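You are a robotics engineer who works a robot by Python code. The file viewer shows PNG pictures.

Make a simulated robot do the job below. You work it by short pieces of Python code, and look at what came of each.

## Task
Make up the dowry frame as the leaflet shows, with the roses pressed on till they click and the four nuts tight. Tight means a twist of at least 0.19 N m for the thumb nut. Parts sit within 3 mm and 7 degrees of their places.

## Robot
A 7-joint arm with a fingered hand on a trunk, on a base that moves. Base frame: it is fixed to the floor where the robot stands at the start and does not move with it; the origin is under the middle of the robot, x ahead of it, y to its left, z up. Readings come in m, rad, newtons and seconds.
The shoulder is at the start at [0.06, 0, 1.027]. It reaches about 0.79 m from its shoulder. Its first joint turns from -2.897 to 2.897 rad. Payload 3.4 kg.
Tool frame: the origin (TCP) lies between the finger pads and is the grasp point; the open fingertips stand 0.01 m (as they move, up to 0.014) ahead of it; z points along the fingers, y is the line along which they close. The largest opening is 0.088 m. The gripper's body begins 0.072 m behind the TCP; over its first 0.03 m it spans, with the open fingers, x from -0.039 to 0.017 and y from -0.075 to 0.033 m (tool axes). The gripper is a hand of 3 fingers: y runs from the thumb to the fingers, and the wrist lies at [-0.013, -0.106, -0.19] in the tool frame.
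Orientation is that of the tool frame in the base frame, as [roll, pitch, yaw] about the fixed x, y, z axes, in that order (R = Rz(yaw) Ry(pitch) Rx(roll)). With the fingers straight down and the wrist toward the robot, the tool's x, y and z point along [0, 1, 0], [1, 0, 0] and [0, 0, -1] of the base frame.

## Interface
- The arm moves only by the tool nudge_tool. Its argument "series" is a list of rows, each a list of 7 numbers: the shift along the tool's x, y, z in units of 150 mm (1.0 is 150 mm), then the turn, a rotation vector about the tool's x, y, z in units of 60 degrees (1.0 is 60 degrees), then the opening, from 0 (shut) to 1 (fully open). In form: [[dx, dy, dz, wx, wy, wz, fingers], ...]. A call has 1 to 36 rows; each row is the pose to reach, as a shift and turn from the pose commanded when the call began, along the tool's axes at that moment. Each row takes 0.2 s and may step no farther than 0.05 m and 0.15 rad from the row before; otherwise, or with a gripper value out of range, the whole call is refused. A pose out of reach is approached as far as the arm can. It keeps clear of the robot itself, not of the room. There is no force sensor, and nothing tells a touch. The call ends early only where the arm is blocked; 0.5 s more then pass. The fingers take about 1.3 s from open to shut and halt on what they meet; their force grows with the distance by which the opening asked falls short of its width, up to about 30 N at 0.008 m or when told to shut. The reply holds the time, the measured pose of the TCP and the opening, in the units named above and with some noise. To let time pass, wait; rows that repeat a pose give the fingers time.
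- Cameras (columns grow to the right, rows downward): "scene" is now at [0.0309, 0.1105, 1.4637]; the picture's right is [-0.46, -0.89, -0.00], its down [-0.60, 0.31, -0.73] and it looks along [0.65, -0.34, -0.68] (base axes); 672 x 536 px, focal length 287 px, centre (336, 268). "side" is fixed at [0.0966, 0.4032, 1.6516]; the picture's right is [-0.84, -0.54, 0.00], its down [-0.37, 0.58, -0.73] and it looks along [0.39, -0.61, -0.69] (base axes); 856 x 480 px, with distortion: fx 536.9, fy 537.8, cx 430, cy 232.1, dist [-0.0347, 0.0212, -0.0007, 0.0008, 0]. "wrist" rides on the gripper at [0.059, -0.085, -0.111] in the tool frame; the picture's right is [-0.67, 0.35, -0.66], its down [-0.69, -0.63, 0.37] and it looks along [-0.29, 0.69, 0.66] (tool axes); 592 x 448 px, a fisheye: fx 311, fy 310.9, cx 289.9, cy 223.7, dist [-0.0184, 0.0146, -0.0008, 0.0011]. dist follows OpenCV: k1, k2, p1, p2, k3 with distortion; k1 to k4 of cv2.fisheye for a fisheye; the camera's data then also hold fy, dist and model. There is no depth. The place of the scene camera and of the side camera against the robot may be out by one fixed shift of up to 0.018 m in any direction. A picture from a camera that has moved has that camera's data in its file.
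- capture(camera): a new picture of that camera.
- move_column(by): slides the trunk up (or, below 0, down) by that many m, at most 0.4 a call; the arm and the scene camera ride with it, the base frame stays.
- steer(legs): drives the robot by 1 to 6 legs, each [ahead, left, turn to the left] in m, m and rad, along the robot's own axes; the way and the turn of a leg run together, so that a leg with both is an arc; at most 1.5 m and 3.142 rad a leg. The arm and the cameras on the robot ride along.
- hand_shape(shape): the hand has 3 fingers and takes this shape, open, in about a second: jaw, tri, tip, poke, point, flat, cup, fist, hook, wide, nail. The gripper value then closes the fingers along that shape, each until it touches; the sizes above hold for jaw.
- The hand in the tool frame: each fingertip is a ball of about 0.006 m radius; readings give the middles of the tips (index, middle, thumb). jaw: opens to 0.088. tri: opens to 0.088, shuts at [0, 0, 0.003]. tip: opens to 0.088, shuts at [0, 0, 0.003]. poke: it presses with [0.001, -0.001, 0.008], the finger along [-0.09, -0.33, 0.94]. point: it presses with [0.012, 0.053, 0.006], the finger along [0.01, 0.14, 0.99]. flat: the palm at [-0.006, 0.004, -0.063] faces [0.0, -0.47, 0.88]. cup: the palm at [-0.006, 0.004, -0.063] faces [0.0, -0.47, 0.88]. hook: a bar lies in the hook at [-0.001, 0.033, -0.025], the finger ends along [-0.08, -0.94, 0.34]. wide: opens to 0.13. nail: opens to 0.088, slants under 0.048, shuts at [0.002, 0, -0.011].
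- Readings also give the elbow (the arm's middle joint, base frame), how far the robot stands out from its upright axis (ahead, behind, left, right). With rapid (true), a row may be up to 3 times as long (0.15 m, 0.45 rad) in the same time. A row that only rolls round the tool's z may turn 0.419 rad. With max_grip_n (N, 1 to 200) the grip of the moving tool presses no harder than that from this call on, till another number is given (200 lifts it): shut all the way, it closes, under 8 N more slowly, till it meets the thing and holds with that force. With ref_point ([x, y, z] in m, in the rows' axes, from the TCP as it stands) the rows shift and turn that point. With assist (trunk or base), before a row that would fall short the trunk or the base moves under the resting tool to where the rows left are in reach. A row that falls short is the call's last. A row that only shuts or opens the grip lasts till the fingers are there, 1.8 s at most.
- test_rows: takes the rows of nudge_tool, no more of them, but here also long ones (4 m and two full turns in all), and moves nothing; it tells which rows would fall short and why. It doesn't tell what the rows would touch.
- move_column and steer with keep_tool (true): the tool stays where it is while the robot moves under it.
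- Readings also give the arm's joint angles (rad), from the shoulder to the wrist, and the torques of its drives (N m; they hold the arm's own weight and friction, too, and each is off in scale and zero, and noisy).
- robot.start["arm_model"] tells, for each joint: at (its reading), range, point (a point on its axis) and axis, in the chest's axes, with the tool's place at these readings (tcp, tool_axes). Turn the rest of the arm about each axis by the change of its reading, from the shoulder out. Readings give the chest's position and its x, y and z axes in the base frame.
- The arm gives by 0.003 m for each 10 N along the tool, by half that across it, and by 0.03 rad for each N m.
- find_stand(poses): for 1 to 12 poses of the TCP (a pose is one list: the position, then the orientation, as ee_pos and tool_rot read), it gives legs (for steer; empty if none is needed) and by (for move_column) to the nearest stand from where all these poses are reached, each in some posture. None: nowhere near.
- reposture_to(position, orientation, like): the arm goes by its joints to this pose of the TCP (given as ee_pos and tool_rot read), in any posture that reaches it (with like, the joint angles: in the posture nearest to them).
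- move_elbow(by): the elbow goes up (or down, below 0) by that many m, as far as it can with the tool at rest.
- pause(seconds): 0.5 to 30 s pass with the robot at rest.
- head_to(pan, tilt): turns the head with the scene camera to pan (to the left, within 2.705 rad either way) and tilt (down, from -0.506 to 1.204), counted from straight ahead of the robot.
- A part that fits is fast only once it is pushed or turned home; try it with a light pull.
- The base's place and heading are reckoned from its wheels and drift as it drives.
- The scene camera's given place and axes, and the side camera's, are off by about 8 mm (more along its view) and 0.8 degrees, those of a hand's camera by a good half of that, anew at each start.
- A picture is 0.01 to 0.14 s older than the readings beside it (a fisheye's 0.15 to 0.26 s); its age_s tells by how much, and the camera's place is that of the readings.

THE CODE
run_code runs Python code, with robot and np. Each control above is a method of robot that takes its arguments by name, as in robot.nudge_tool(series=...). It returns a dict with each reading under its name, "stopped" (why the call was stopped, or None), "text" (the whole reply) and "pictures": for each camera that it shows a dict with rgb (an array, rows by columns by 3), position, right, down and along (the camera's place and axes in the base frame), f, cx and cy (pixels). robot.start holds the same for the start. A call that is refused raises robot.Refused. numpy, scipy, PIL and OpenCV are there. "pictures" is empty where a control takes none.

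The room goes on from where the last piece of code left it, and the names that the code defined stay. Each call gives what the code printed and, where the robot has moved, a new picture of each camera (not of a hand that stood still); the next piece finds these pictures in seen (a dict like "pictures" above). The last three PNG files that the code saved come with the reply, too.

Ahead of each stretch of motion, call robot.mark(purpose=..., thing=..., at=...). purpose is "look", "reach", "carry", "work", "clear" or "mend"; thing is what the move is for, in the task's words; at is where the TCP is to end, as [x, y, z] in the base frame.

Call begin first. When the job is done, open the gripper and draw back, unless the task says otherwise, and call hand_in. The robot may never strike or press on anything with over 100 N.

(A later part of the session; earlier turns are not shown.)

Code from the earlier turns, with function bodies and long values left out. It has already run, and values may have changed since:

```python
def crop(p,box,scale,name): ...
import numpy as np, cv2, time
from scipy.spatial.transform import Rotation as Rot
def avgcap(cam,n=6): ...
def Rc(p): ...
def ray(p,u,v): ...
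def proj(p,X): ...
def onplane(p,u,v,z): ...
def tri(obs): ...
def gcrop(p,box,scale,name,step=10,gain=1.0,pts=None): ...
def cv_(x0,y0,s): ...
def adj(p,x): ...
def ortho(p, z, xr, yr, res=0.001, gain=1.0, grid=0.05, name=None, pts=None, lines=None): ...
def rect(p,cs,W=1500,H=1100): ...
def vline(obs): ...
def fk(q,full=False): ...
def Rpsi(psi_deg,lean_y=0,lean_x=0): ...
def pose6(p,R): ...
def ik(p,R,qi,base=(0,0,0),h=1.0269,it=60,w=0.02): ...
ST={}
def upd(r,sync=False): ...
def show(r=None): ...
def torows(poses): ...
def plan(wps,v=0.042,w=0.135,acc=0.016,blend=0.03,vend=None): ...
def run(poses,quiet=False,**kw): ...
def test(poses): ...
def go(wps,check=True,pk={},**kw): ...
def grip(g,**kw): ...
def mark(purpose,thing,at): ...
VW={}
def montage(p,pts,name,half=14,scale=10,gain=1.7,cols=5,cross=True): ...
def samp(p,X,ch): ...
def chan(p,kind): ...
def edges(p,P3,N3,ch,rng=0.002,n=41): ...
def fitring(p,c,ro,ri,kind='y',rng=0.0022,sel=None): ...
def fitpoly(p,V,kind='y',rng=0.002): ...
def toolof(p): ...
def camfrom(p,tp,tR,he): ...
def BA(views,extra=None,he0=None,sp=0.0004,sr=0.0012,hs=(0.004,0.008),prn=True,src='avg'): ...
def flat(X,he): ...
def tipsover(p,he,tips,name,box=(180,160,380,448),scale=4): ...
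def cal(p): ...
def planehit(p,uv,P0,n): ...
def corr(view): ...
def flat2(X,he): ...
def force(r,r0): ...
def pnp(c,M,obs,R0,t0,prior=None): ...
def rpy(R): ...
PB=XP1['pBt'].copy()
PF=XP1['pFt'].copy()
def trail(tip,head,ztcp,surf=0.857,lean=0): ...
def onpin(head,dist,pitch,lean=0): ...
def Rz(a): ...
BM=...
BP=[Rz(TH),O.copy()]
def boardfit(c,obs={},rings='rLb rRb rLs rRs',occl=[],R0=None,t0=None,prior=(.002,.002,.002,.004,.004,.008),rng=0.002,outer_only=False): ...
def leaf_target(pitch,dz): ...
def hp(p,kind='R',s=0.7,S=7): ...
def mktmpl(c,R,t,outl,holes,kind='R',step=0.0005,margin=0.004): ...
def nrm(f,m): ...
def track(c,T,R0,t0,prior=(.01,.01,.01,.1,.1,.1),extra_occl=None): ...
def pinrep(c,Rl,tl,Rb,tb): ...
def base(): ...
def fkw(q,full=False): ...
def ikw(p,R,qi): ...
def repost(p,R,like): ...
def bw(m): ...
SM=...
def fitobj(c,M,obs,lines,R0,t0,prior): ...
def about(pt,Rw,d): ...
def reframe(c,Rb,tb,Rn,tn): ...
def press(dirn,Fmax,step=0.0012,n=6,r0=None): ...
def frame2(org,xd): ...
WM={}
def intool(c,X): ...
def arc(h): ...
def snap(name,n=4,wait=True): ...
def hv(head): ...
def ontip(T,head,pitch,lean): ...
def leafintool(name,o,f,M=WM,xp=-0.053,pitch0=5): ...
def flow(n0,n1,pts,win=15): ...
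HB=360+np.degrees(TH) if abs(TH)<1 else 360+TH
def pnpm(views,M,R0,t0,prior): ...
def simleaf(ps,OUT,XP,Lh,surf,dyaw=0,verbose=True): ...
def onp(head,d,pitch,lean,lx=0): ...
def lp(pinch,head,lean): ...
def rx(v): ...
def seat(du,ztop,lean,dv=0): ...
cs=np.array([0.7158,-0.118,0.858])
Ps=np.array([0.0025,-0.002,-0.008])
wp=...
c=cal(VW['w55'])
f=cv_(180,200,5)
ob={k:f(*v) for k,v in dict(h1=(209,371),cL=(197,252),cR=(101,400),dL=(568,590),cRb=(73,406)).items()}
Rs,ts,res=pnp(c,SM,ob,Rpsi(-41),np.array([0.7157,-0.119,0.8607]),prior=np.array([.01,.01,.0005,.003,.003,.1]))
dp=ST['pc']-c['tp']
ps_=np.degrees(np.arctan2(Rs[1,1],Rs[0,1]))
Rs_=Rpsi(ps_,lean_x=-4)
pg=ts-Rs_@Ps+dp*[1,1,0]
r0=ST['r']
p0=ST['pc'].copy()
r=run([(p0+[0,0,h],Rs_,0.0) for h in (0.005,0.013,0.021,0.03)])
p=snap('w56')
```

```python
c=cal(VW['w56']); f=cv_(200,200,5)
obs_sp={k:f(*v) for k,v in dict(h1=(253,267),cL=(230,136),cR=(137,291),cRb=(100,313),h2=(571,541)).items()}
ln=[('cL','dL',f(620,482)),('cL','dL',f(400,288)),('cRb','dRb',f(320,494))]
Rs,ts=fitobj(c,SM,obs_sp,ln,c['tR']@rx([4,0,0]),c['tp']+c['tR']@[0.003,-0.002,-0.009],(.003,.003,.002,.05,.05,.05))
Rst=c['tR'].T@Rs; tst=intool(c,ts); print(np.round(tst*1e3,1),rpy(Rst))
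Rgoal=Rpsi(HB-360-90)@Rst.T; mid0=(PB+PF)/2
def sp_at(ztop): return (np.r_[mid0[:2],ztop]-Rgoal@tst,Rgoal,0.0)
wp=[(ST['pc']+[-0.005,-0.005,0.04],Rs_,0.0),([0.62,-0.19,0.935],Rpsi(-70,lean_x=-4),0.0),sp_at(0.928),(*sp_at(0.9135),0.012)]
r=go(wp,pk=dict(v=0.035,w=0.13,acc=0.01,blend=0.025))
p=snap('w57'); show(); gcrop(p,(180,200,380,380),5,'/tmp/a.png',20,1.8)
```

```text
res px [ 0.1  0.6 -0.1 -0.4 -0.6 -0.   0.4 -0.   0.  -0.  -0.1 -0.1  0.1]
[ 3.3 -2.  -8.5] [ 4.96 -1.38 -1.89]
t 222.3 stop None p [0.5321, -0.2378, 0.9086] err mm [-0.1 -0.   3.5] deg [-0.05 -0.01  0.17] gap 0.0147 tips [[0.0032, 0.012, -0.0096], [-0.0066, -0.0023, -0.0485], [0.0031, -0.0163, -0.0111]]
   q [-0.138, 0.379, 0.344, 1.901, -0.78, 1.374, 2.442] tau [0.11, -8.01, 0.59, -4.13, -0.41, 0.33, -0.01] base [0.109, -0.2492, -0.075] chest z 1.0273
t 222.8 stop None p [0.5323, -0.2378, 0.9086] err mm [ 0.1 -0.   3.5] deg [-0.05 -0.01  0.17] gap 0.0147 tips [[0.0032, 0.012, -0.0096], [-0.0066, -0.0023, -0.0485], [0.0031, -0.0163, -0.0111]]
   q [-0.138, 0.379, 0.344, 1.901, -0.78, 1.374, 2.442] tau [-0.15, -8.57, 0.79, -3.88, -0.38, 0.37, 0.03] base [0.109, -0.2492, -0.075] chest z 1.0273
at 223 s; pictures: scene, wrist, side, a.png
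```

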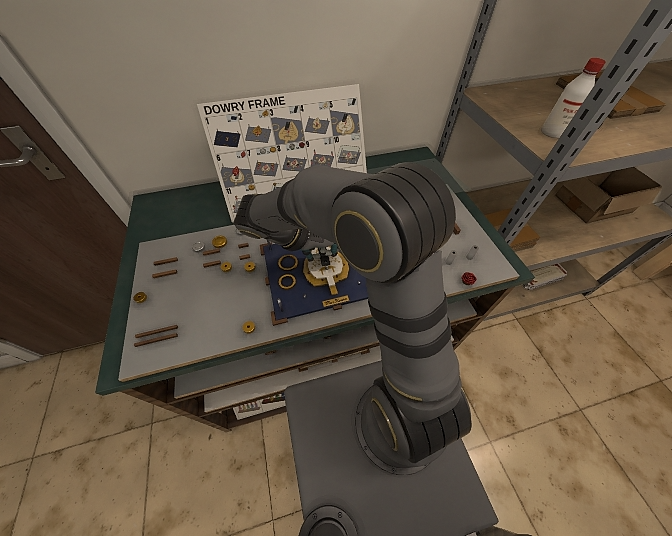

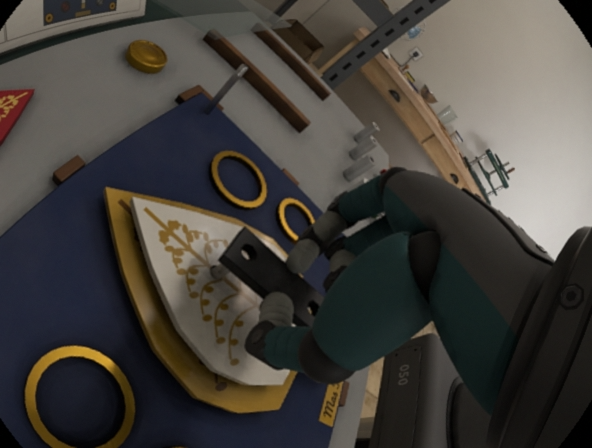

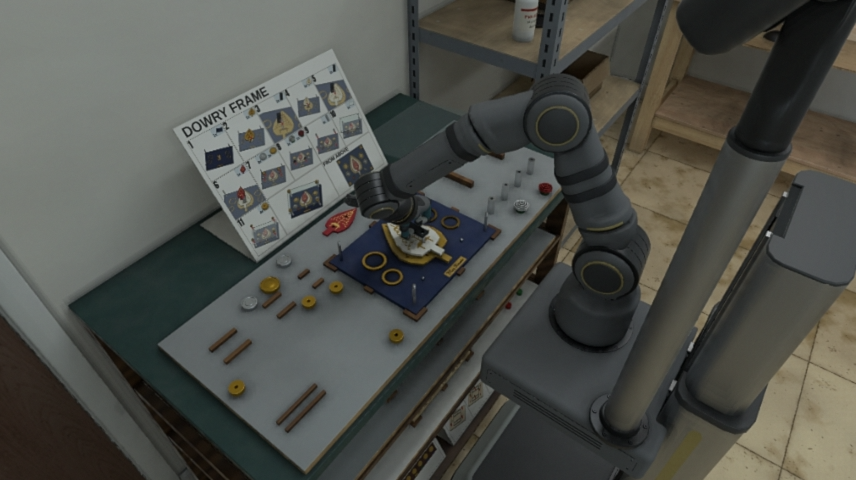

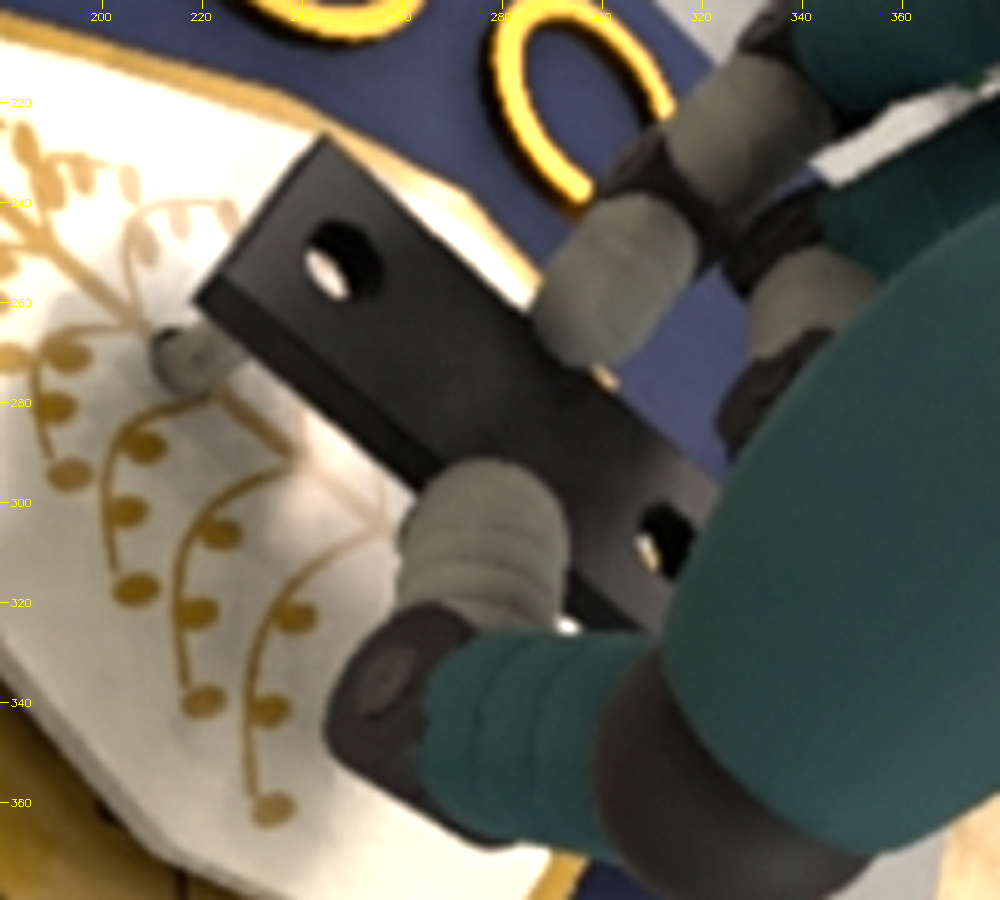

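```python
c=cal(VW['w57']); f=cv_(180,200,5)
obs_sp={k:f(*v) for k,v in dict(h1=(345,260),cL=(325,134),cR=(228,280),cRb=(191,300),h2=(667,540)).items()}
ln=[('cL','dL',f(720,482)),('cL','dL',f(500,287)),('cRb','dRb',f(410,485))]
Rs,ts=fitobj(c,SM,obs_sp,ln,c['tR']@Rst,c['tp']+c['tR']@(tst+[0,0,0.0007]),(.002,.001,.002,.05,.05,.05))
print(np.round(intool(c,ts)*1e3,1),rpy(c['tR'].T@Rs),'world',rpy(Rs))
Rb,tb=boardfit(c,{},'rLb rRb rRs',[[(290,235),(330,200),(330,260)]])
pb=Rb@BM['pBt']+tb; pf=Rb@BM['pFt']+tb
print('pins in spacer',np.round((pb-ts)@Rs*1e3,1),np.round((pf-ts)@Rs*1e3,1))
pts=[Rb@np.array([0.0192,0,z])+tb for z in (0.0175,0.0332)]+[Rb@(WM[k]+[-0.0009,0,0.0175])+tb for k in WM]
gcrop(VW['w57'],(100,170,320,420),4,'/tmp/a.png',20,1.2,pts=proj(c,np.array(pts)))
```

```text
res px [ 0.2  0.4  0.  -1.  -0.9 -0.3  0.5  0.3  0.1 -0.2 -0.2 -0.2  0. ]
[ 3.9 -1.7 -8.1] [ 4.52 -3.21 -0.21] world [179.56   1.69  -5.48]
board shift [ 0.6 -1.1  1.2 -0.3 -5.5 -0.3] edge pts 219 med px 0.23 {}
pins in spacer [20.4  0.3 15.4] [-19.7   1.4  16.9]
at 223 s; pictures: a.png
```

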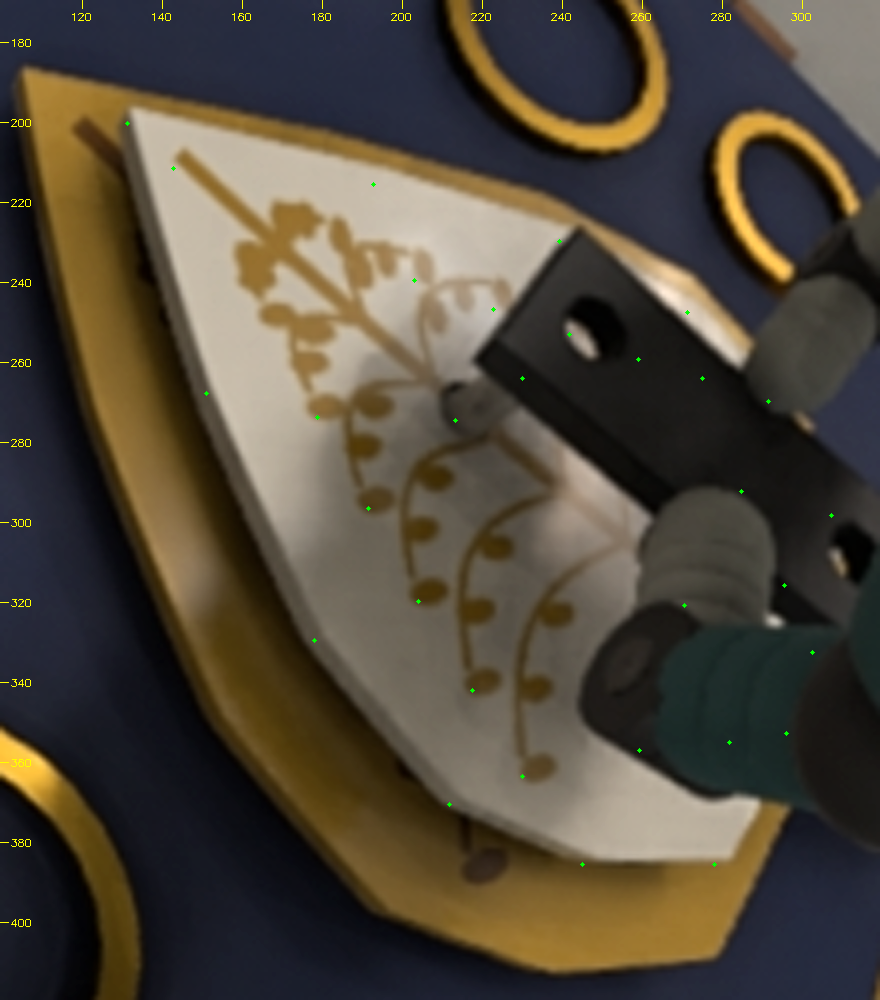

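```python
f=cv_(100,170,4)
ow={k:f(*v) for k,v in dict(tip=(131,107),vt=(181,155),b1p=(538,768),b2p=(483,682),b3p=(430,591),b4p=(377,499),b5p=(326,407),sp=(733,858)).items()}
Rw2,tw2,res=pnp(c,WM,ow,Rb,tb+Rb@[-0.0009,0,0.019],prior=np.array([.002,.002,.003,.005,.005,.03])); print(res); print('white in board',np.round(Rb.T@(tw2-tb)*1e3,1),rpy(Rb.T@Rw2))
Rdes=Rb@np.diag([1.,-1,-1]); Rw=Rdes@Rs.T; print(np.degrees(Rot.from_matrix(Rw).as_rotvec()))
mid=(pb+pf)/2
def spto(ztop,fr=1.0):
    d=np.r_[mid[:2],ztop]-ts; d[:2]*=fr
    P_,R_=about(ts,Rot.from_rotvec(Rot.from_matrix(Rw).as_rotvec()*fr).as_matrix(),d); return (P_,R_,0.0)
print(ts,mid)
zt=mid[2]+0.0023+0.005
mark('work','black spacer',spto(0.891)[0])
r0=ST['r']
r=run([spto(zt+0.006,0.7),spto(zt+0.003),spto(zt+0.001),spto(zt-0.001),spto(zt-0.003),spto(zt-0.0055)]); print(force(r,r0))
p=snap('w58'); show(); gcrop(p,(180,200,380,380),5,'/tmp/a.png',20,1.8)
```

```text
{'tip': [0.1, 0.6], 'vt': [-0.7, -0.3], 'b1p': [-0.3, 0.3], 'b2p': [0.6, 0.0], 'b3p': [0.1, 0.4], 'b4p': [0.2, -0.2], 'b5p': [0.1, -0.4], 'sp': [-0.3, -0.1]}
white in board [-0.5 -0.4 20.7] [0.05 0.28 0.3 ]
[ 0.27469087 -2.03176718  1.59865734]
[ 0.53616057 -0.23561246  0.91654061] [ 0.53592452 -0.23658119  0.90039092]
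t 224.3 stop None p [0.5312, -0.2401, 0.8934] err mm [-1.1 -1.3  2.8] deg [ 0.12 -0.26 -0.19] gap 0.0144 tips [[0.0032, 0.012, -0.0096], [-0.0066, -0.0023, -0.0485], [0.0031, -0.0163, -0.0111]]
   q [-0.143, 0.377, 0.337, 1.962, -0.819, 1.293, 2.498] tau [0.06, -7.82, 0.31, -3.74, -0.47, 0.36, 0.09] base [0.109, -0.2491, -0.075] chest z 1.0273
[-0.56355102  1.11537256  1.1750058 ]
t 224.8 stop None p [0.5312, -0.2402, 0.8934] err mm [-1.1 -1.4  2.8] deg [ 0.12 -0.26 -0.19] gap 0.0144 tips [[0.0032, 0.012, -0.0096], [-0.0066, -0.0023, -0.0485], [0.0031, -0.0163, -0.0111]]
   q [-0.141, 0.377, 0.337, 1.962, -0.819, 1.293, 2.498] tau [0.15, -8.49, 0.48, -3.7, -0.44, 0.45, 0.04] base [0.109, -0.2491, -0.075] chest z 1.0273
at 225 s; pictures: scene, wrist, side, a.png
```

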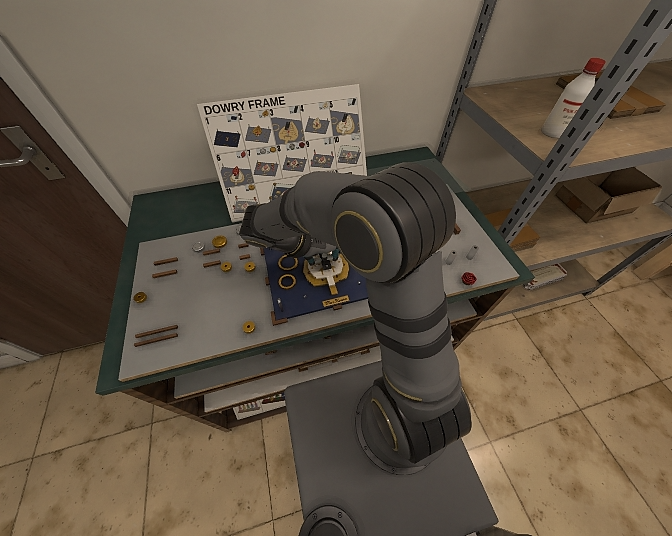

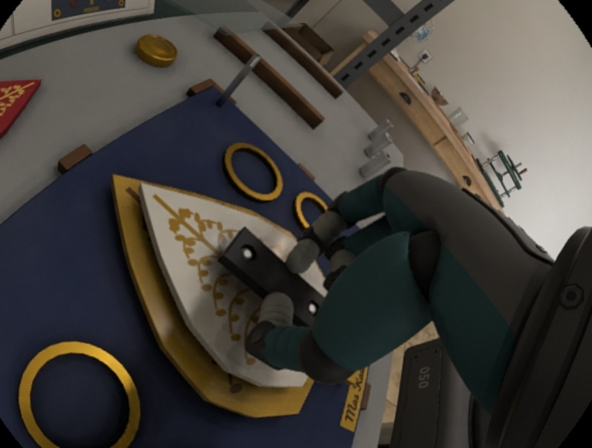

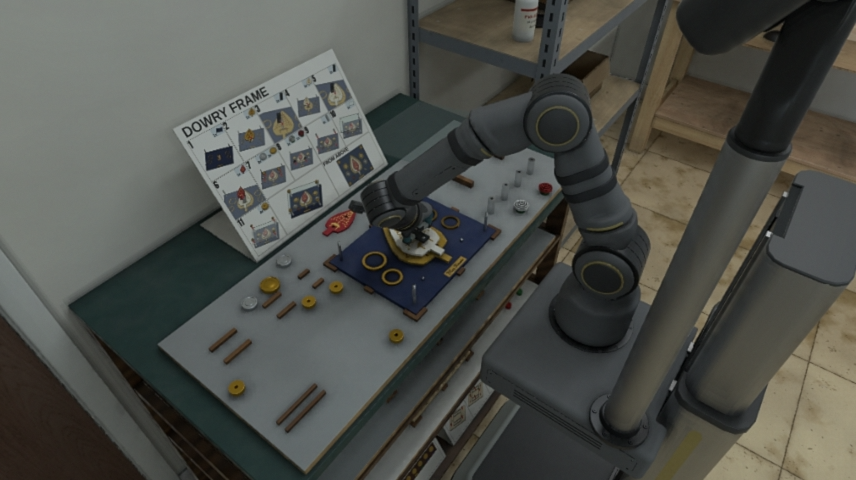

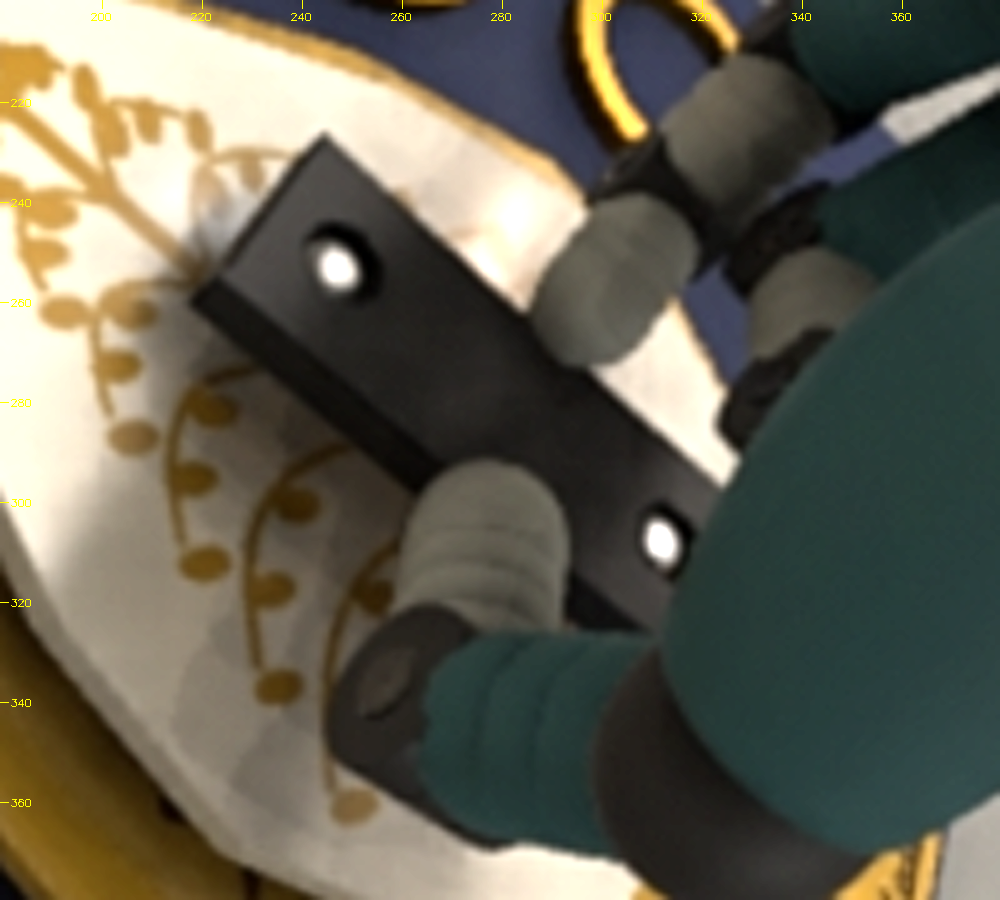

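```python
r0=ST['r']
r=run([spto(zt-0.009),spto(zt-0.0125),spto(zt-0.0148)]); print(force(r,r0))
mark('clear','black spacer',ST['pc']+[0,0,0.04])
p0=ST['pc'].copy(); R0=ST['Rc']
r=run([(p0+[0,0,0.0005],R0,0.36),(p0+[0,0,0.001],R0,0.36),(p0+[0,0,0.006],R0,0.36),(p0+[0,0,0.018],R0,0.36),(p0+[0.004,0,0.035],R0,0.36)])
p=snap('w59'); gcrop(p,(0,60,330,420),3,'/tmp/a.png',20,1.5)
gcrop(VW['w49'],(245,135,355,235),9,'/tmp/b.png',10,1.8)
```

```text
t 225.7 stop None p [0.5317, -0.2388, 0.8805] err mm [-0.7  1.  13.7] deg [ 0.35 -0.48 -0.13] gap 0.0176 tips [[0.0025, 0.0135, -0.0111], [-0.0066, -0.0023, -0.0485], [0.0031, -0.0139, -0.014]]
   q [-0.15, 0.382, 0.328, 2.007, -0.859, 1.218, 2.552] tau [1.33, 2.33, -0.64, 2.65, 1.6, -1.57, -0.32] base [0.109, -0.2491, -0.075] chest z 1.027
[-0.6896386   2.64740912 29.11301088]
t 229.3 stop None p [0.5365, -0.2395, 0.9031] err mm [0.1 0.3 1.3] deg [ 0.2   0.04 -0.03] gap 0.0316 tips [[0.0005, 0.0214, -0.0112], [-0.007, -0.0029, -0.0394], [0.0012, -0.0226, -0.0115]]
   q [-0.145, 0.335, 0.33, 1.976, -0.826, 1.271, 2.48] tau [0.04, -8.4, 0.62, -3.67, -0.34, 0.26, 0.05] base [0.109, -0.2492, -0.075] chest z 1.0264
at 230 s; pictures: scene, wrist, side, a.png, b.png
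```

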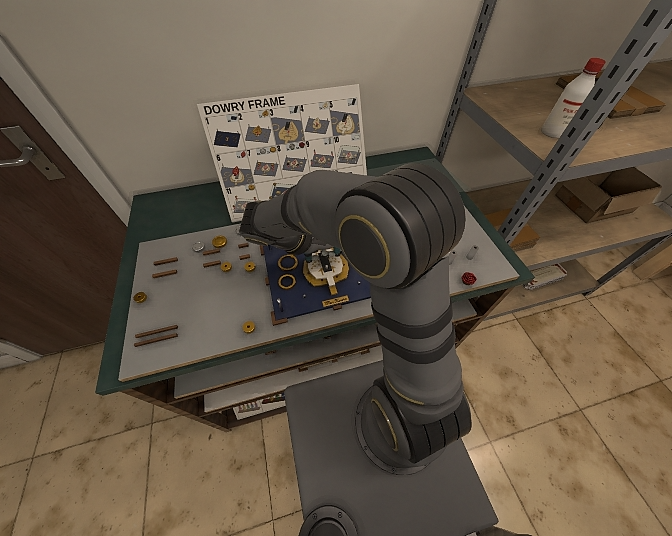

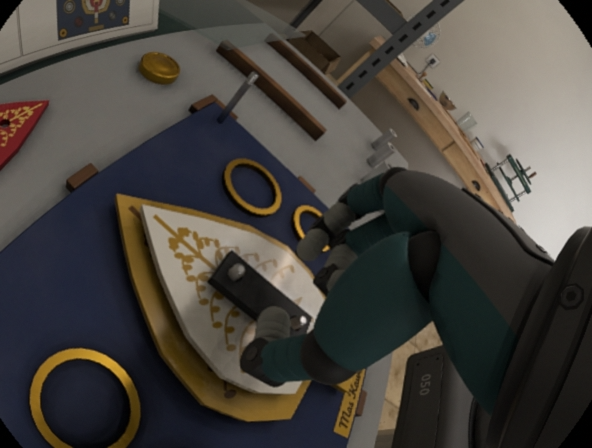

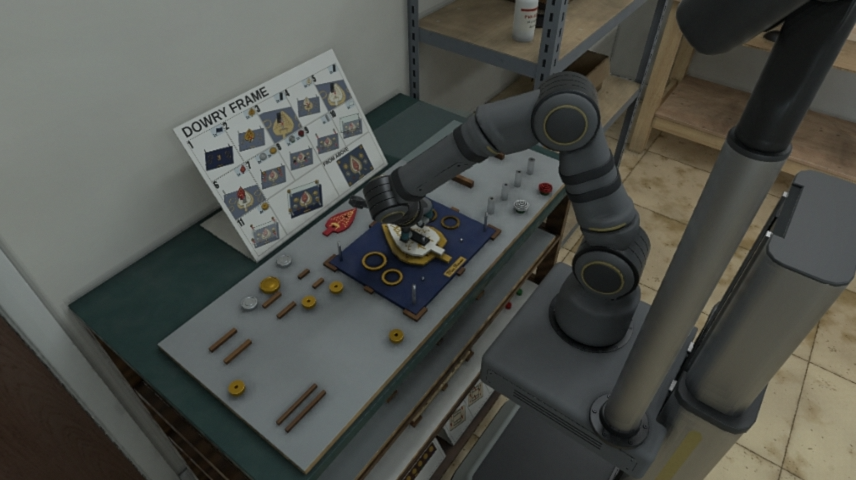

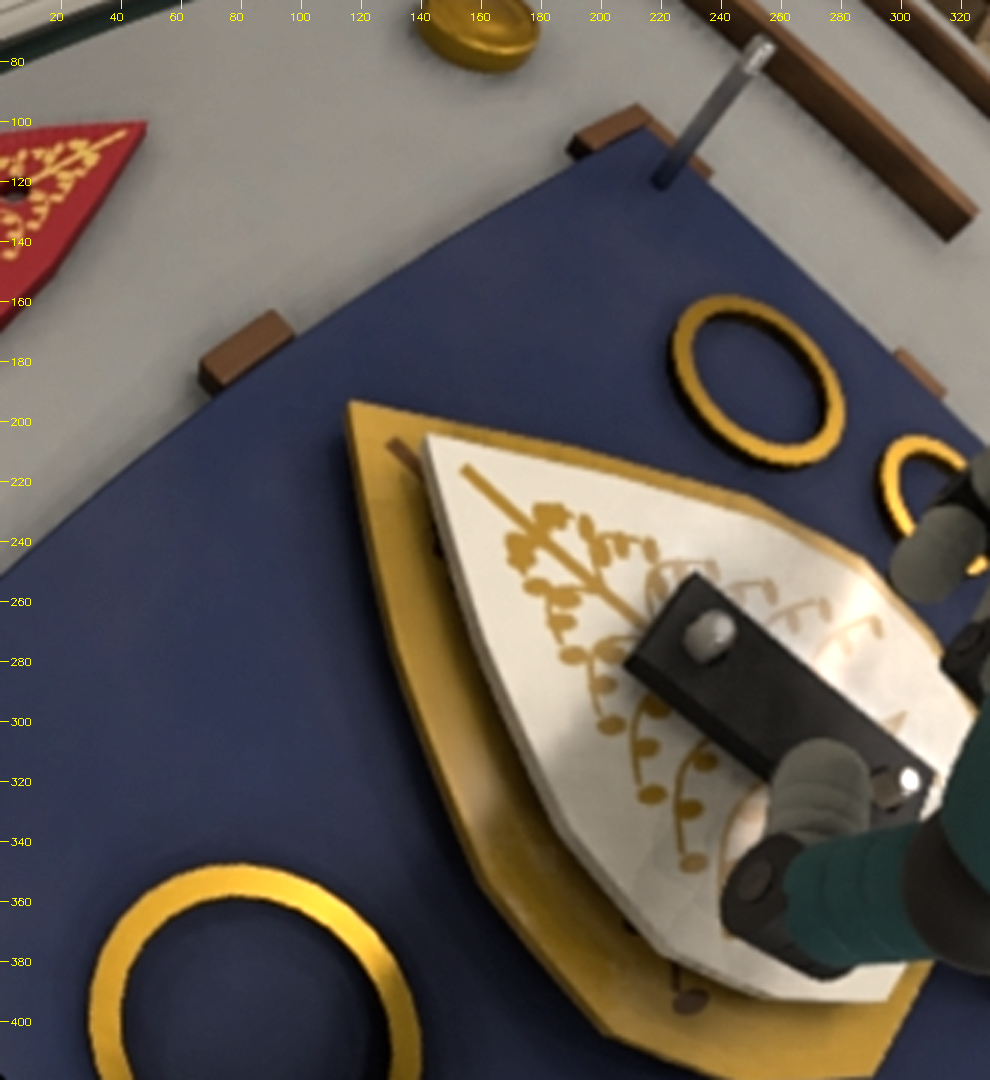

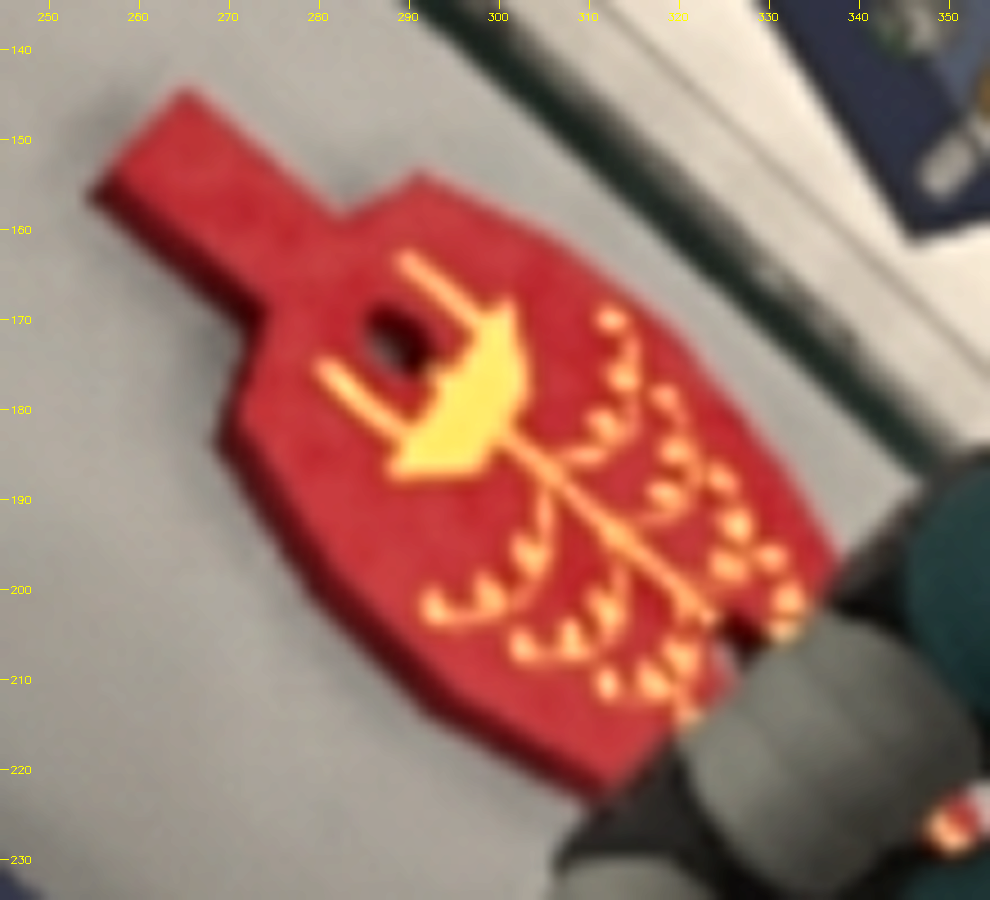

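```python
c49=cal(VW['w49']); f=cv_(245,135,9)
orr=dict(ep=(187,85),em=(100,177),np=(344,217),nm=(270,302),sp=(421,170),sm=(240,410),v2p=(561,240),v2m=(327,573),v3p=(678,327),v3m=(447,684),v4m=(612,778),hl=(398,340),fp=(403,258),fm=(323,366),vp=(511,300),vm=(386,472),b1p=(611,319),b1m=(433,606),b2p=(665,395),b2m=(524,647),b3p=(720,478),b3m=(608,684))
W={k:onplane(c49,*f(*v),0.8611) for k,v in orr.items()}
c59=cal(VW['w59']); f2=cv_(0,60,3)
Rb59,tb59=boardfit(c59,{},'rLb rRb',[])
tip59=onplane(c59,*f2(147,122),tb59[2]-0.0055); vt59=onplane(c59,*f2(125,132),tb59[2]-0.0055); hu59=onplane(c59,*f2(15,192),tb59[2]-0.0055)
sh=np.array([0.53621104,-0.23737237,0.86661276])-tb59
print(tip59+sh,hu59+sh)
xd=np.mean([np.cross(W[k+'p']-W[k+'m'],[0,0,1]) for k in ['s','v2','v3','v','b1','b2']],0); xd/=np.linalg.norm(xd); print(np.degrees(np.arctan2(xd[1],xd[0])))
Rr,tr=frame2(W['hl']+xd*0.0201,xd)
for k,v in W.items(): print(k,np.round(Rr.T@(v-tr)*1e3,1)[:2])
print('tip',np.round(Rr.T@(tip59+sh-tr)*1e3,1),'vt',np.round(Rr.T@(vt59+sh-tr)*1e3,1),'hu',np.round(Rr.T@(hu59+sh-tr)*1e3,1),tr)
ortho(c49,0.8611,(0.67,0.76),(-0.28,-0.14),res=0.00015,gain=1.6,grid=0.02,name='/tmp/a.png');
```

```text
board shift [ 0.4 -0.6  0.7 -0.2  0.4  0.6] edge pts 174 med px 0.26 {}
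[ 0.71436961 -0.26934134  0.86111276] [ 0.71578176 -0.23390478  0.86111276]
-93.25687506466484
ep [-47.6   6.5]
em [-47.6  -8.8]
np [-30.1   7.1]
nm [-30.5  -6.7]
sp [-27.4  18.5]
sm [-27.  -18.2]
v2p [-13.6  24.3]
v2m [-13.8 -25.2]
v3p [-0.  26.5]
v3m [ -1.  -25.7]
v4m [ 14.8 -21.6]
hl [-20.1  -0. ]
fp [-23.9   8.1]
fm [-23.8  -8.3]
vp [-14.2  13.5]
vm [-14.5 -12.6]
b1p [-5.7 20.8]
b1m [ -5.3 -20.4]
b2p [ 2.2 18. ]
b2m [  2.9 -17.1]
b3p [10.5 14.7]
b3m [ 10.6 -13.9]
tip [55.7  0.7  0. ] vt [49.6  0.8  0. ] hu [20.2  0.1  0. ] [ 0.71687607 -0.21370396  0.8611    ]
at 230 s; pictures: a.png
```

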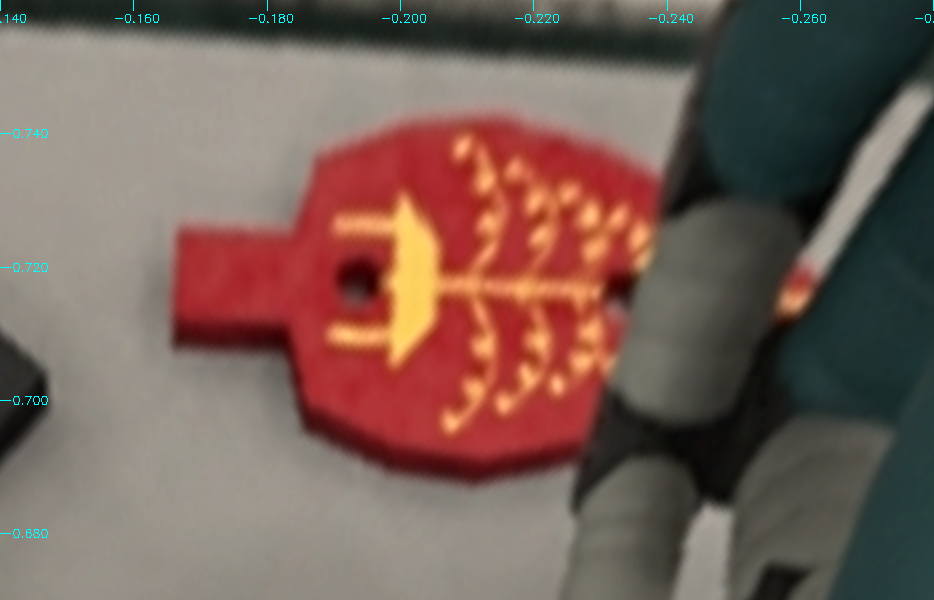

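```python
RM={}
for k,(x,y) in dict(e=(-47.6,7),n=(-30.3,7),s=(-27.2,18.4),v2=(-13.7,24.6),v3=(-0.5,26.1),v4=(15.5,21.7),v5=(34.5,12.2),b1=(-5.5,20.6),b2=(2.5,17.5),b3=(10.5,14.3),f=(-23.9,8.2),v=(-14.4,13.1)).items():
    RM[k+'p']=np.array([x,y,0])/1e3; RM[k+'m']=np.array([x,-y,0])/1e3
for k,x in dict(tip=55.7,hu=20.1,hl=-20.1,vt=49.6).items(): RM[k]=np.array([x,0,0])/1e3
OUTR=np.array([RM[k][:2] for k in ['ep','np','sp','v2p','v3p','v4p','v5p','tip','v5m','v4m','v3m','v2m','sm','nm','em']])
XP=-0.0395; Lh=0.0557-XP
Rs_=Rpsi(-3.2,lean_x=-4); Ps=np.array([0.0025,-0.002,-0.008])
pg=tr+[0,0.001,0]+Rr@[XP,0,0]-Rs_@Ps; pg[2]=0.8495
mark('reach','red leaf',pg)
wp=[([0.555,-0.235,0.928],Rpsi(-80,lean_x=-4),0.29),([0.69,-0.185,0.915],Rpsi(-15,lean_x=-4),0.29),(pg+[0,0,0.028],Rs_,0.29)]
r=go(wp,pk=dict(v=0.04,w=0.14,acc=0.014,blend=0.03))
p=snap('w60'); show(); gcrop(p,(190,220,410,420),5,'/tmp/a.png',20,1.8)
```

```text
t 233.2 stop None p [0.7233, -0.1759, 0.8784] err mm [1.8 0.  0.9] deg [-0.18 -0.15  0.06] gap 0.0262 tips [[0.0015, 0.0191, -0.0104], [-0.0075, -0.0042, -0.0399], [0.001, -0.0201, -0.0111]]
   q [0.124, 0.646, 0.461, 1.634, -1.162, 0.394, 1.122] tau [0.17, -10.41, 2.32, -4.67, -0.08, -0.35, 0.02] base [0.109, -0.2492, -0.075] chest z 1.0266
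t 233.7 stop None p [0.7233, -0.1759, 0.8783] err mm [1.8 0.  0.8] deg [-0.12 -0.15  0.06] gap 0.0262 tips [[0.0015, 0.0191, -0.0104], [-0.0075, -0.0042, -0.0399], [0.001, -0.0201, -0.0111]]
   q [0.124, 0.646, 0.463, 1.634, -1.161, 0.393, 1.122] tau [-0.16, -10.98, 2.0, -4.34, -0.16, -0.26, 0.06] base [0.109, -0.2492, -0.075] chest z 1.0266
at 234 s; pictures: scene, wrist, side, a.png
```

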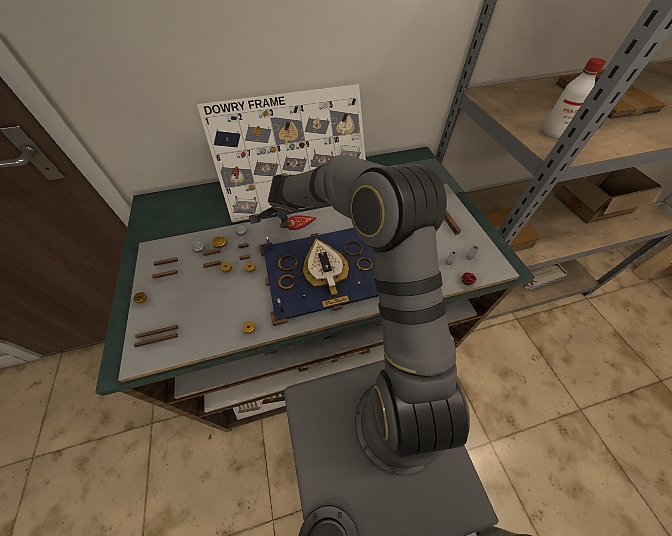

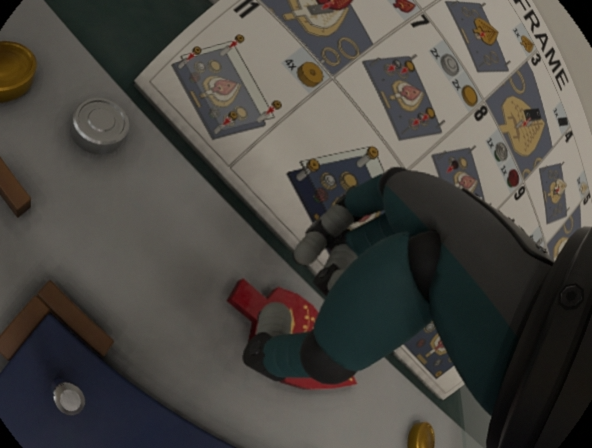

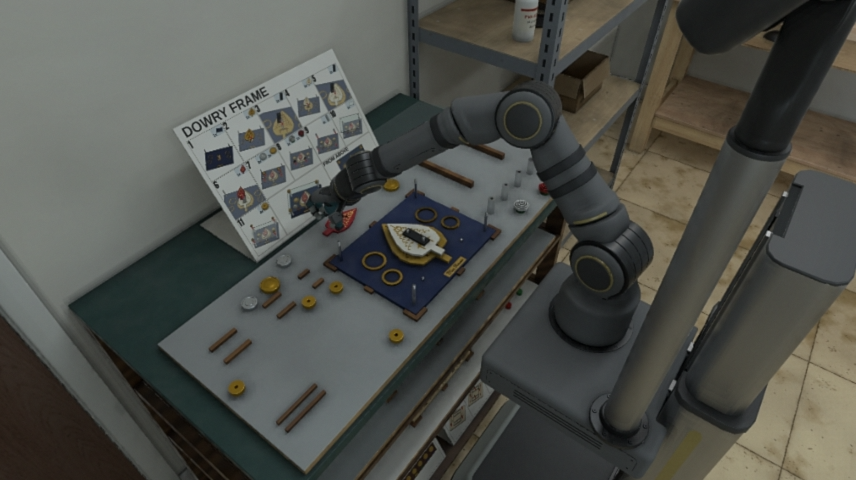

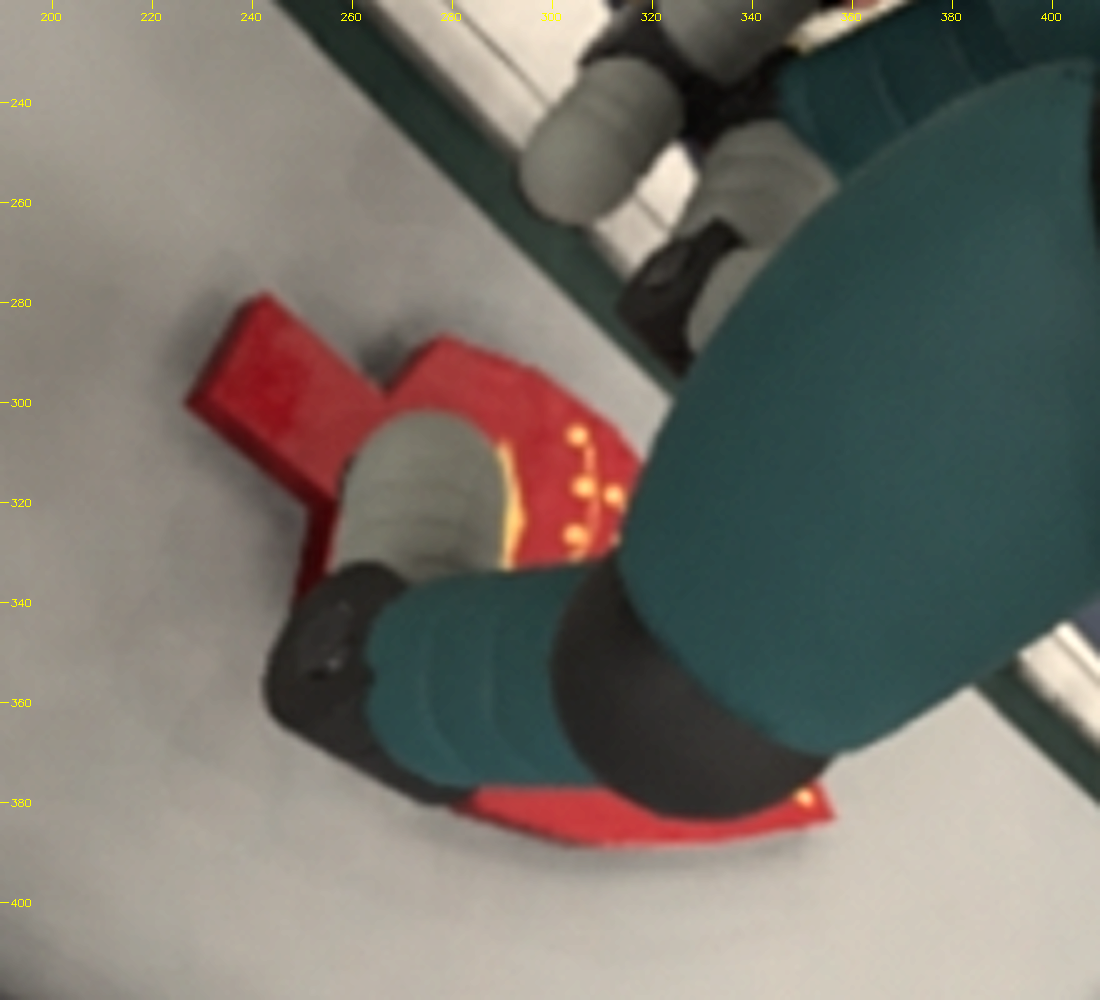

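```python
c=cal(VW['w60']); f=cv_(190,220,5)
ob={k:f(*v) for k,v in dict(ep=(267,291),em=(211,391),np=(393,397),nm=(333,494),sp=(447,334),v2p=(537,370),b1p=(577,436),tip=(836,818),vt=(806,797)).items()}
Rl,tl,res=pnp(c,RM,ob,Rr,tr,prior=np.array([.01,.01,.0006,.003,.003,.1])); print(np.round(tl,4),rpy(Rl),res)
dpx=ST['pc']-c['tp']; print(dpx)
hd0=np.degrees(np.arctan2(Rl[1,0],Rl[0,0]))%360
Rs_=Rpsi(hd0-270,lean_x=-4)
pg=tl+Rl@[XP,0,0]-Rs_@Ps+dpx*[1,1,0]*0.7; pg[2]=0.8488; print(pg)
Pt=np.array([0.0025,-0.002,-0.0065]); DY=0; dp=np.array([0,0,-0.0015])
def lp(pinch,head,lean):
    R=Rpsi(head-270-DY,lean_y=lean)@rx([-4,0,0]); return (np.array(pinch)-R@Pt+dp,R,0.0)
T0=pg+Rs_@Ps+Lh*hv(hd0); T0[2]=0.8558
def online(u,z,lean): return lp(np.r_[bw(np.array([u,0,0]))[:2],z],HB,lean)
print(BP[0].T@(T0-BP[1]))
wp=[(*ontip(T0,hd0,10,7),0.009),ontip(T0,hd0+3,21,15),ontip(T0,290,27,20),ontip(T0,315,28,20),ontip(T0+[-0.004,0.003,0],338,29,20),online(0.072,0.909,20),online(0.03,0.919,20),online(-0.005,0.921,18),online(-0.0305,0.9135,8)]
sv=dict(ST); ST['pc']=pg; ST['Rc']=Rs_; ST['g']=0.0
psr=plan(wp,v=0.024,w=0.135,acc=0.008,blend=0.015); ST.update(sv)
test([(pg,Rs_,0.29)]+psr); simleaf(psr,OUTR,XP,Lh,0.856)
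```

```text
[ 0.7185 -0.2135  0.8597] [ 1.000e-02 -5.000e-02 -9.309e+01] {'ep': [0.4, -0.2], 'em': [0.0, 0.2], 'np': [-1.3, -0.5], 'nm': [0.9, 0.8], 'sp': [-0.9, 0.1], 'v2p': [0.4, -0.5], 'b1p': [-0.4, -0.2], 'tip': [-0.3, 0.0], 'vt': [0.5, 0.4]}
[-0.00112345  0.00072386 -0.00064089]
[ 0.72222556 -0.17616216  0.8488    ]
[ 0.18007613 -0.02102087 -0.0102    ]
23 rows: every row is in reach
fingertips at the last pose, as now bent (base frame): [[0.51, -0.213, 0.919], [0.52, -0.238, 0.945], [0.507, -0.252, 0.916]]
[ 0.72  -0.174  0.862] hd 266.9 pit  2.1 tip [180. -21.] | B: x   32.2 y -160.7 in -138.5 clr -44.6 | F: x   31.5 y -201.0 in -177.8 clr -44.6
[ 0.72  -0.175  0.869] hd 267.0 pit  6.4 tip [180. -21.] | B: x   31.8 y -160.6 in -138.3 clr -42.8 | F: x   31.2 y -200.9 in -177.7 clr -42.8
[ 0.719 -0.176  0.875] hd 267.3 pit 10.5 tip [180. -21.] | B: x   30.4 y -160.4 in -137.9 clr -40.9 | F: x   29.5 y -200.7 in -177.2 clr -40.7
[ 0.717 -0.178  0.885] hd 268.8 pit 16.5 tip [180. -22.] | B: x   25.5 y -159.8 in -136.2 clr -36.9 | F: x   23.5 y -200.1 in -175.6 clr -36.3
[ 0.71  -0.181  0.894] hd 273.4 pit 21.9 tip [180. -22.] | B: x   10.2 y -157.1 in -131.4 clr -28.5 | F: x    4.6 y -197.1 in -171.0 clr -26.4
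[ 0.699 -0.185  0.897] hd 280.7 pit 24.1 tip [181. -22.] | B: x  -12.6 y -150.6 in -125.1 clr -17.6 | F: x  -23.7 y -189.6 in -165.1 clr -13.1
[ 0.689 -0.188  0.9  ] hd 288.0 pit 26.2 tip [180. -22.] | B: x  -33.8 y -141.5 in -118.6 clr  -6.0 | F: x  -50.7 y -178.9 in -158.6 clr   1.4
[ 0.679 -0.193  0.901] hd 295.5 pit 27.1 tip [181. -22.] | B: x  -55.2 y -130.0 in -113.3 clr   5.0 | F: x  -77.4 y -165.1 in -154.3 clr  15.1
[ 0.67  -0.199  0.902] hd 303.0 pit 27.4 tip [181. -23.] | B: x  -74.3 y -116.1 in -108.5 clr  14.3 | F: x -101.6 y -148.3 in -149.7 clr  26.9
[ 0.661 -0.206  0.902] hd 310.5 pit 27.7 tip [181. -22.] | B: x  -89.8 y -100.2 in -102.3 clr  22.1 | F: x -121.7 y -128.9 in -142.7 clr  36.9
[ 0.652 -0.213  0.903] hd 318.0 pit 28.0 tip [180. -21.] | B: x -102.7 y  -82.7 in -93.7 clr  28.9 | F: x -138.7 y -107.6 in -135.7 clr  45.7
[ 0.645 -0.221  0.903] hd 325.6 pit 28.3 tip [180. -21.] | B: x -113.2 y  -63.9 in -86.9 clr  34.6 | F: x -152.7 y  -84.4 in -130.5 clr  53.3
[ 0.638 -0.229  0.904] hd 333.1 pit 28.6 tip [178. -19.] | B: x -119.4 y  -44.3 in -80.9 clr  38.4 | F: x -161.6 y  -60.1 in -125.8 clr  58.7
[ 0.63  -0.235  0.905] hd 340.6 pit 29.4 tip [173. -16.] | B: x -119.2 y  -26.3 in -74.1 clr  40.3 | F: x -163.8 y  -37.0 in -120.0 clr  62.2
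[ 0.619 -0.238  0.907] hd 348.1 pit 30.8 tip [164.  -8.] | B: x -112.5 y  -12.2 in -65.1 clr  40.7 | F: x -159.0 y  -17.8 in -111.9 clr  64.5
[ 0.607 -0.24   0.909] hd 354.6 pit 32.6 tip [151.  -1.] | B: x -101.1 y   -2.0 in -53.5 clr  39.0 | F: x -149.0 y   -2.9 in -101.4 clr  64.7
[ 0.587 -0.239  0.914] hd 356.1 pit 36.0 tip [128.  -0.] | B: x  -78.8 y    0.0 in -31.2 clr  33.6 | F: x -128.6 y    0.1 in -81.0 clr  63.0
[ 0.564 -0.237  0.919] hd 356.1 pit 39.5 tip [102.  -0.] | B: x  -51.1 y    0.0 in  -3.5 clr  22.5 | F: x -103.4 y    0.1 in -55.8 clr  55.7
[ 0.541 -0.236  0.92 ] hd 356.1 pit 40.9 tip [77. -0.] | B: x  -20.6 y    0.0 in  12.0 clr   4.4 | F: x  -73.9 y    0.1 in -26.3 clr  39.3
[ 0.522 -0.235  0.918] hd 356.1 pit 23.8 tip [73. -0.] | B: x    3.6 y    0.0 in  24.1 clr -12.6 | F: x  -47.0 y    0.1 in   0.6 clr  17.8
[ 0.511 -0.234  0.915] hd 356.1 pit 14.4 tip [67. -0.] | B: x   16.3 y    0.0 in  19.1 clr -21.9 | F: x  -35.0 y    0.1 in   6.9 clr  10.4
[ 0.506 -0.233  0.914] hd 356.1 pit 11.4 tip [63. -0.] | B: x   21.7 y    0.0 in  16.6 clr -25.7 | F: x  -29.9 y    0.1 in   6.9 clr   8.1
at 234 s; pictures: scene, wrist, side
```

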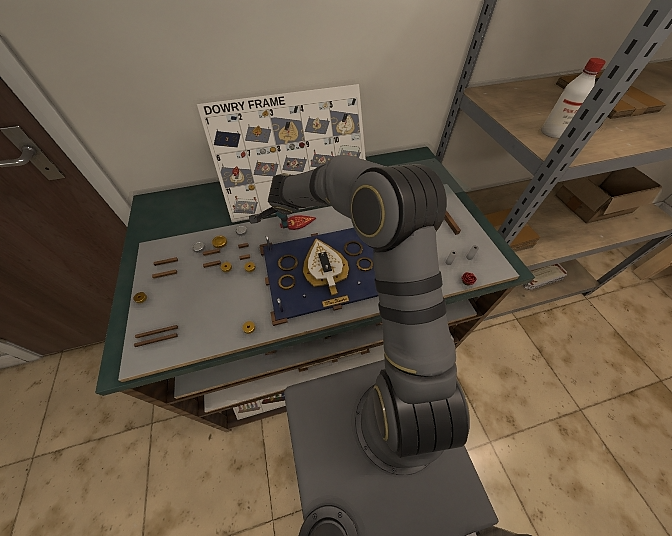

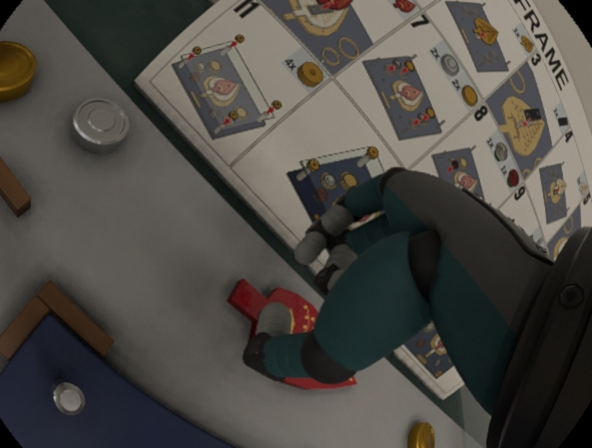

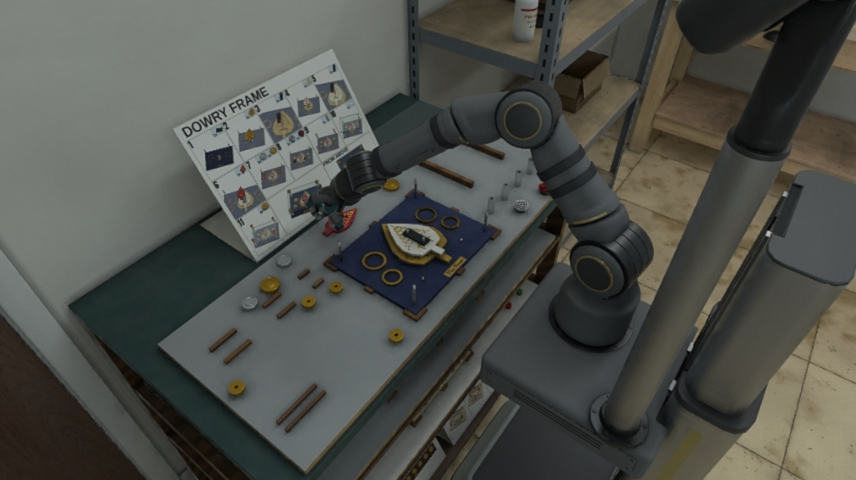

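```python
r0=ST['r']
r=go([(pg+[0,0,0.012],Rs_,0.29),(pg,Rs_,0.29,0.008)],pk=dict(v=0.014,acc=0.008,blend=0.005)); print(force(r,r0))
r=grip(0.0,max_grip_n=4)
p=snap('w61',wait=False); gcrop(p,(230,220,410,400),5,'/tmp/a.png',20,2.0)
```

```text
t 234.9 stop None p [0.7233, -0.1772, 0.8525] err mm [ 1.1 -1.   3.7] deg [-0.12 -0.15 -0.05] gap 0.0263 tips [[0.0015, 0.0191, -0.0104], [-0.0075, -0.0042, -0.0399], [0.0011, -0.0192, -0.0122]]
   q [0.056, 0.693, 0.374, 1.634, -1.257, 0.337, 1.243] tau [-0.62, -9.04, 1.66, -3.55, -0.02, -0.2, 0.01] base [0.109, -0.2492, -0.075] chest z 1.0267
[-0.62860081 -0.30720529  3.22755065]
t 236.4 stop None p [0.7233, -0.1755, 0.851] err mm [1.1 0.7 2.2] deg [-0.12 -0.15 -0.17] gap 0.0109 tips [[0.0028, 0.0091, -0.0106], [-0.0071, -0.0029, -0.0411], [0.001, -0.014, -0.0121]]
   q [0.054, 0.693, 0.372, 1.634, -1.258, 0.337, 1.246] tau [0.0, -10.42, 1.63, -3.69, -0.07, -0.14, -0.02] base [0.109, -0.2491, -0.075] chest z 1.0266
at 236 s; pictures: scene, wrist, side, a.png
```

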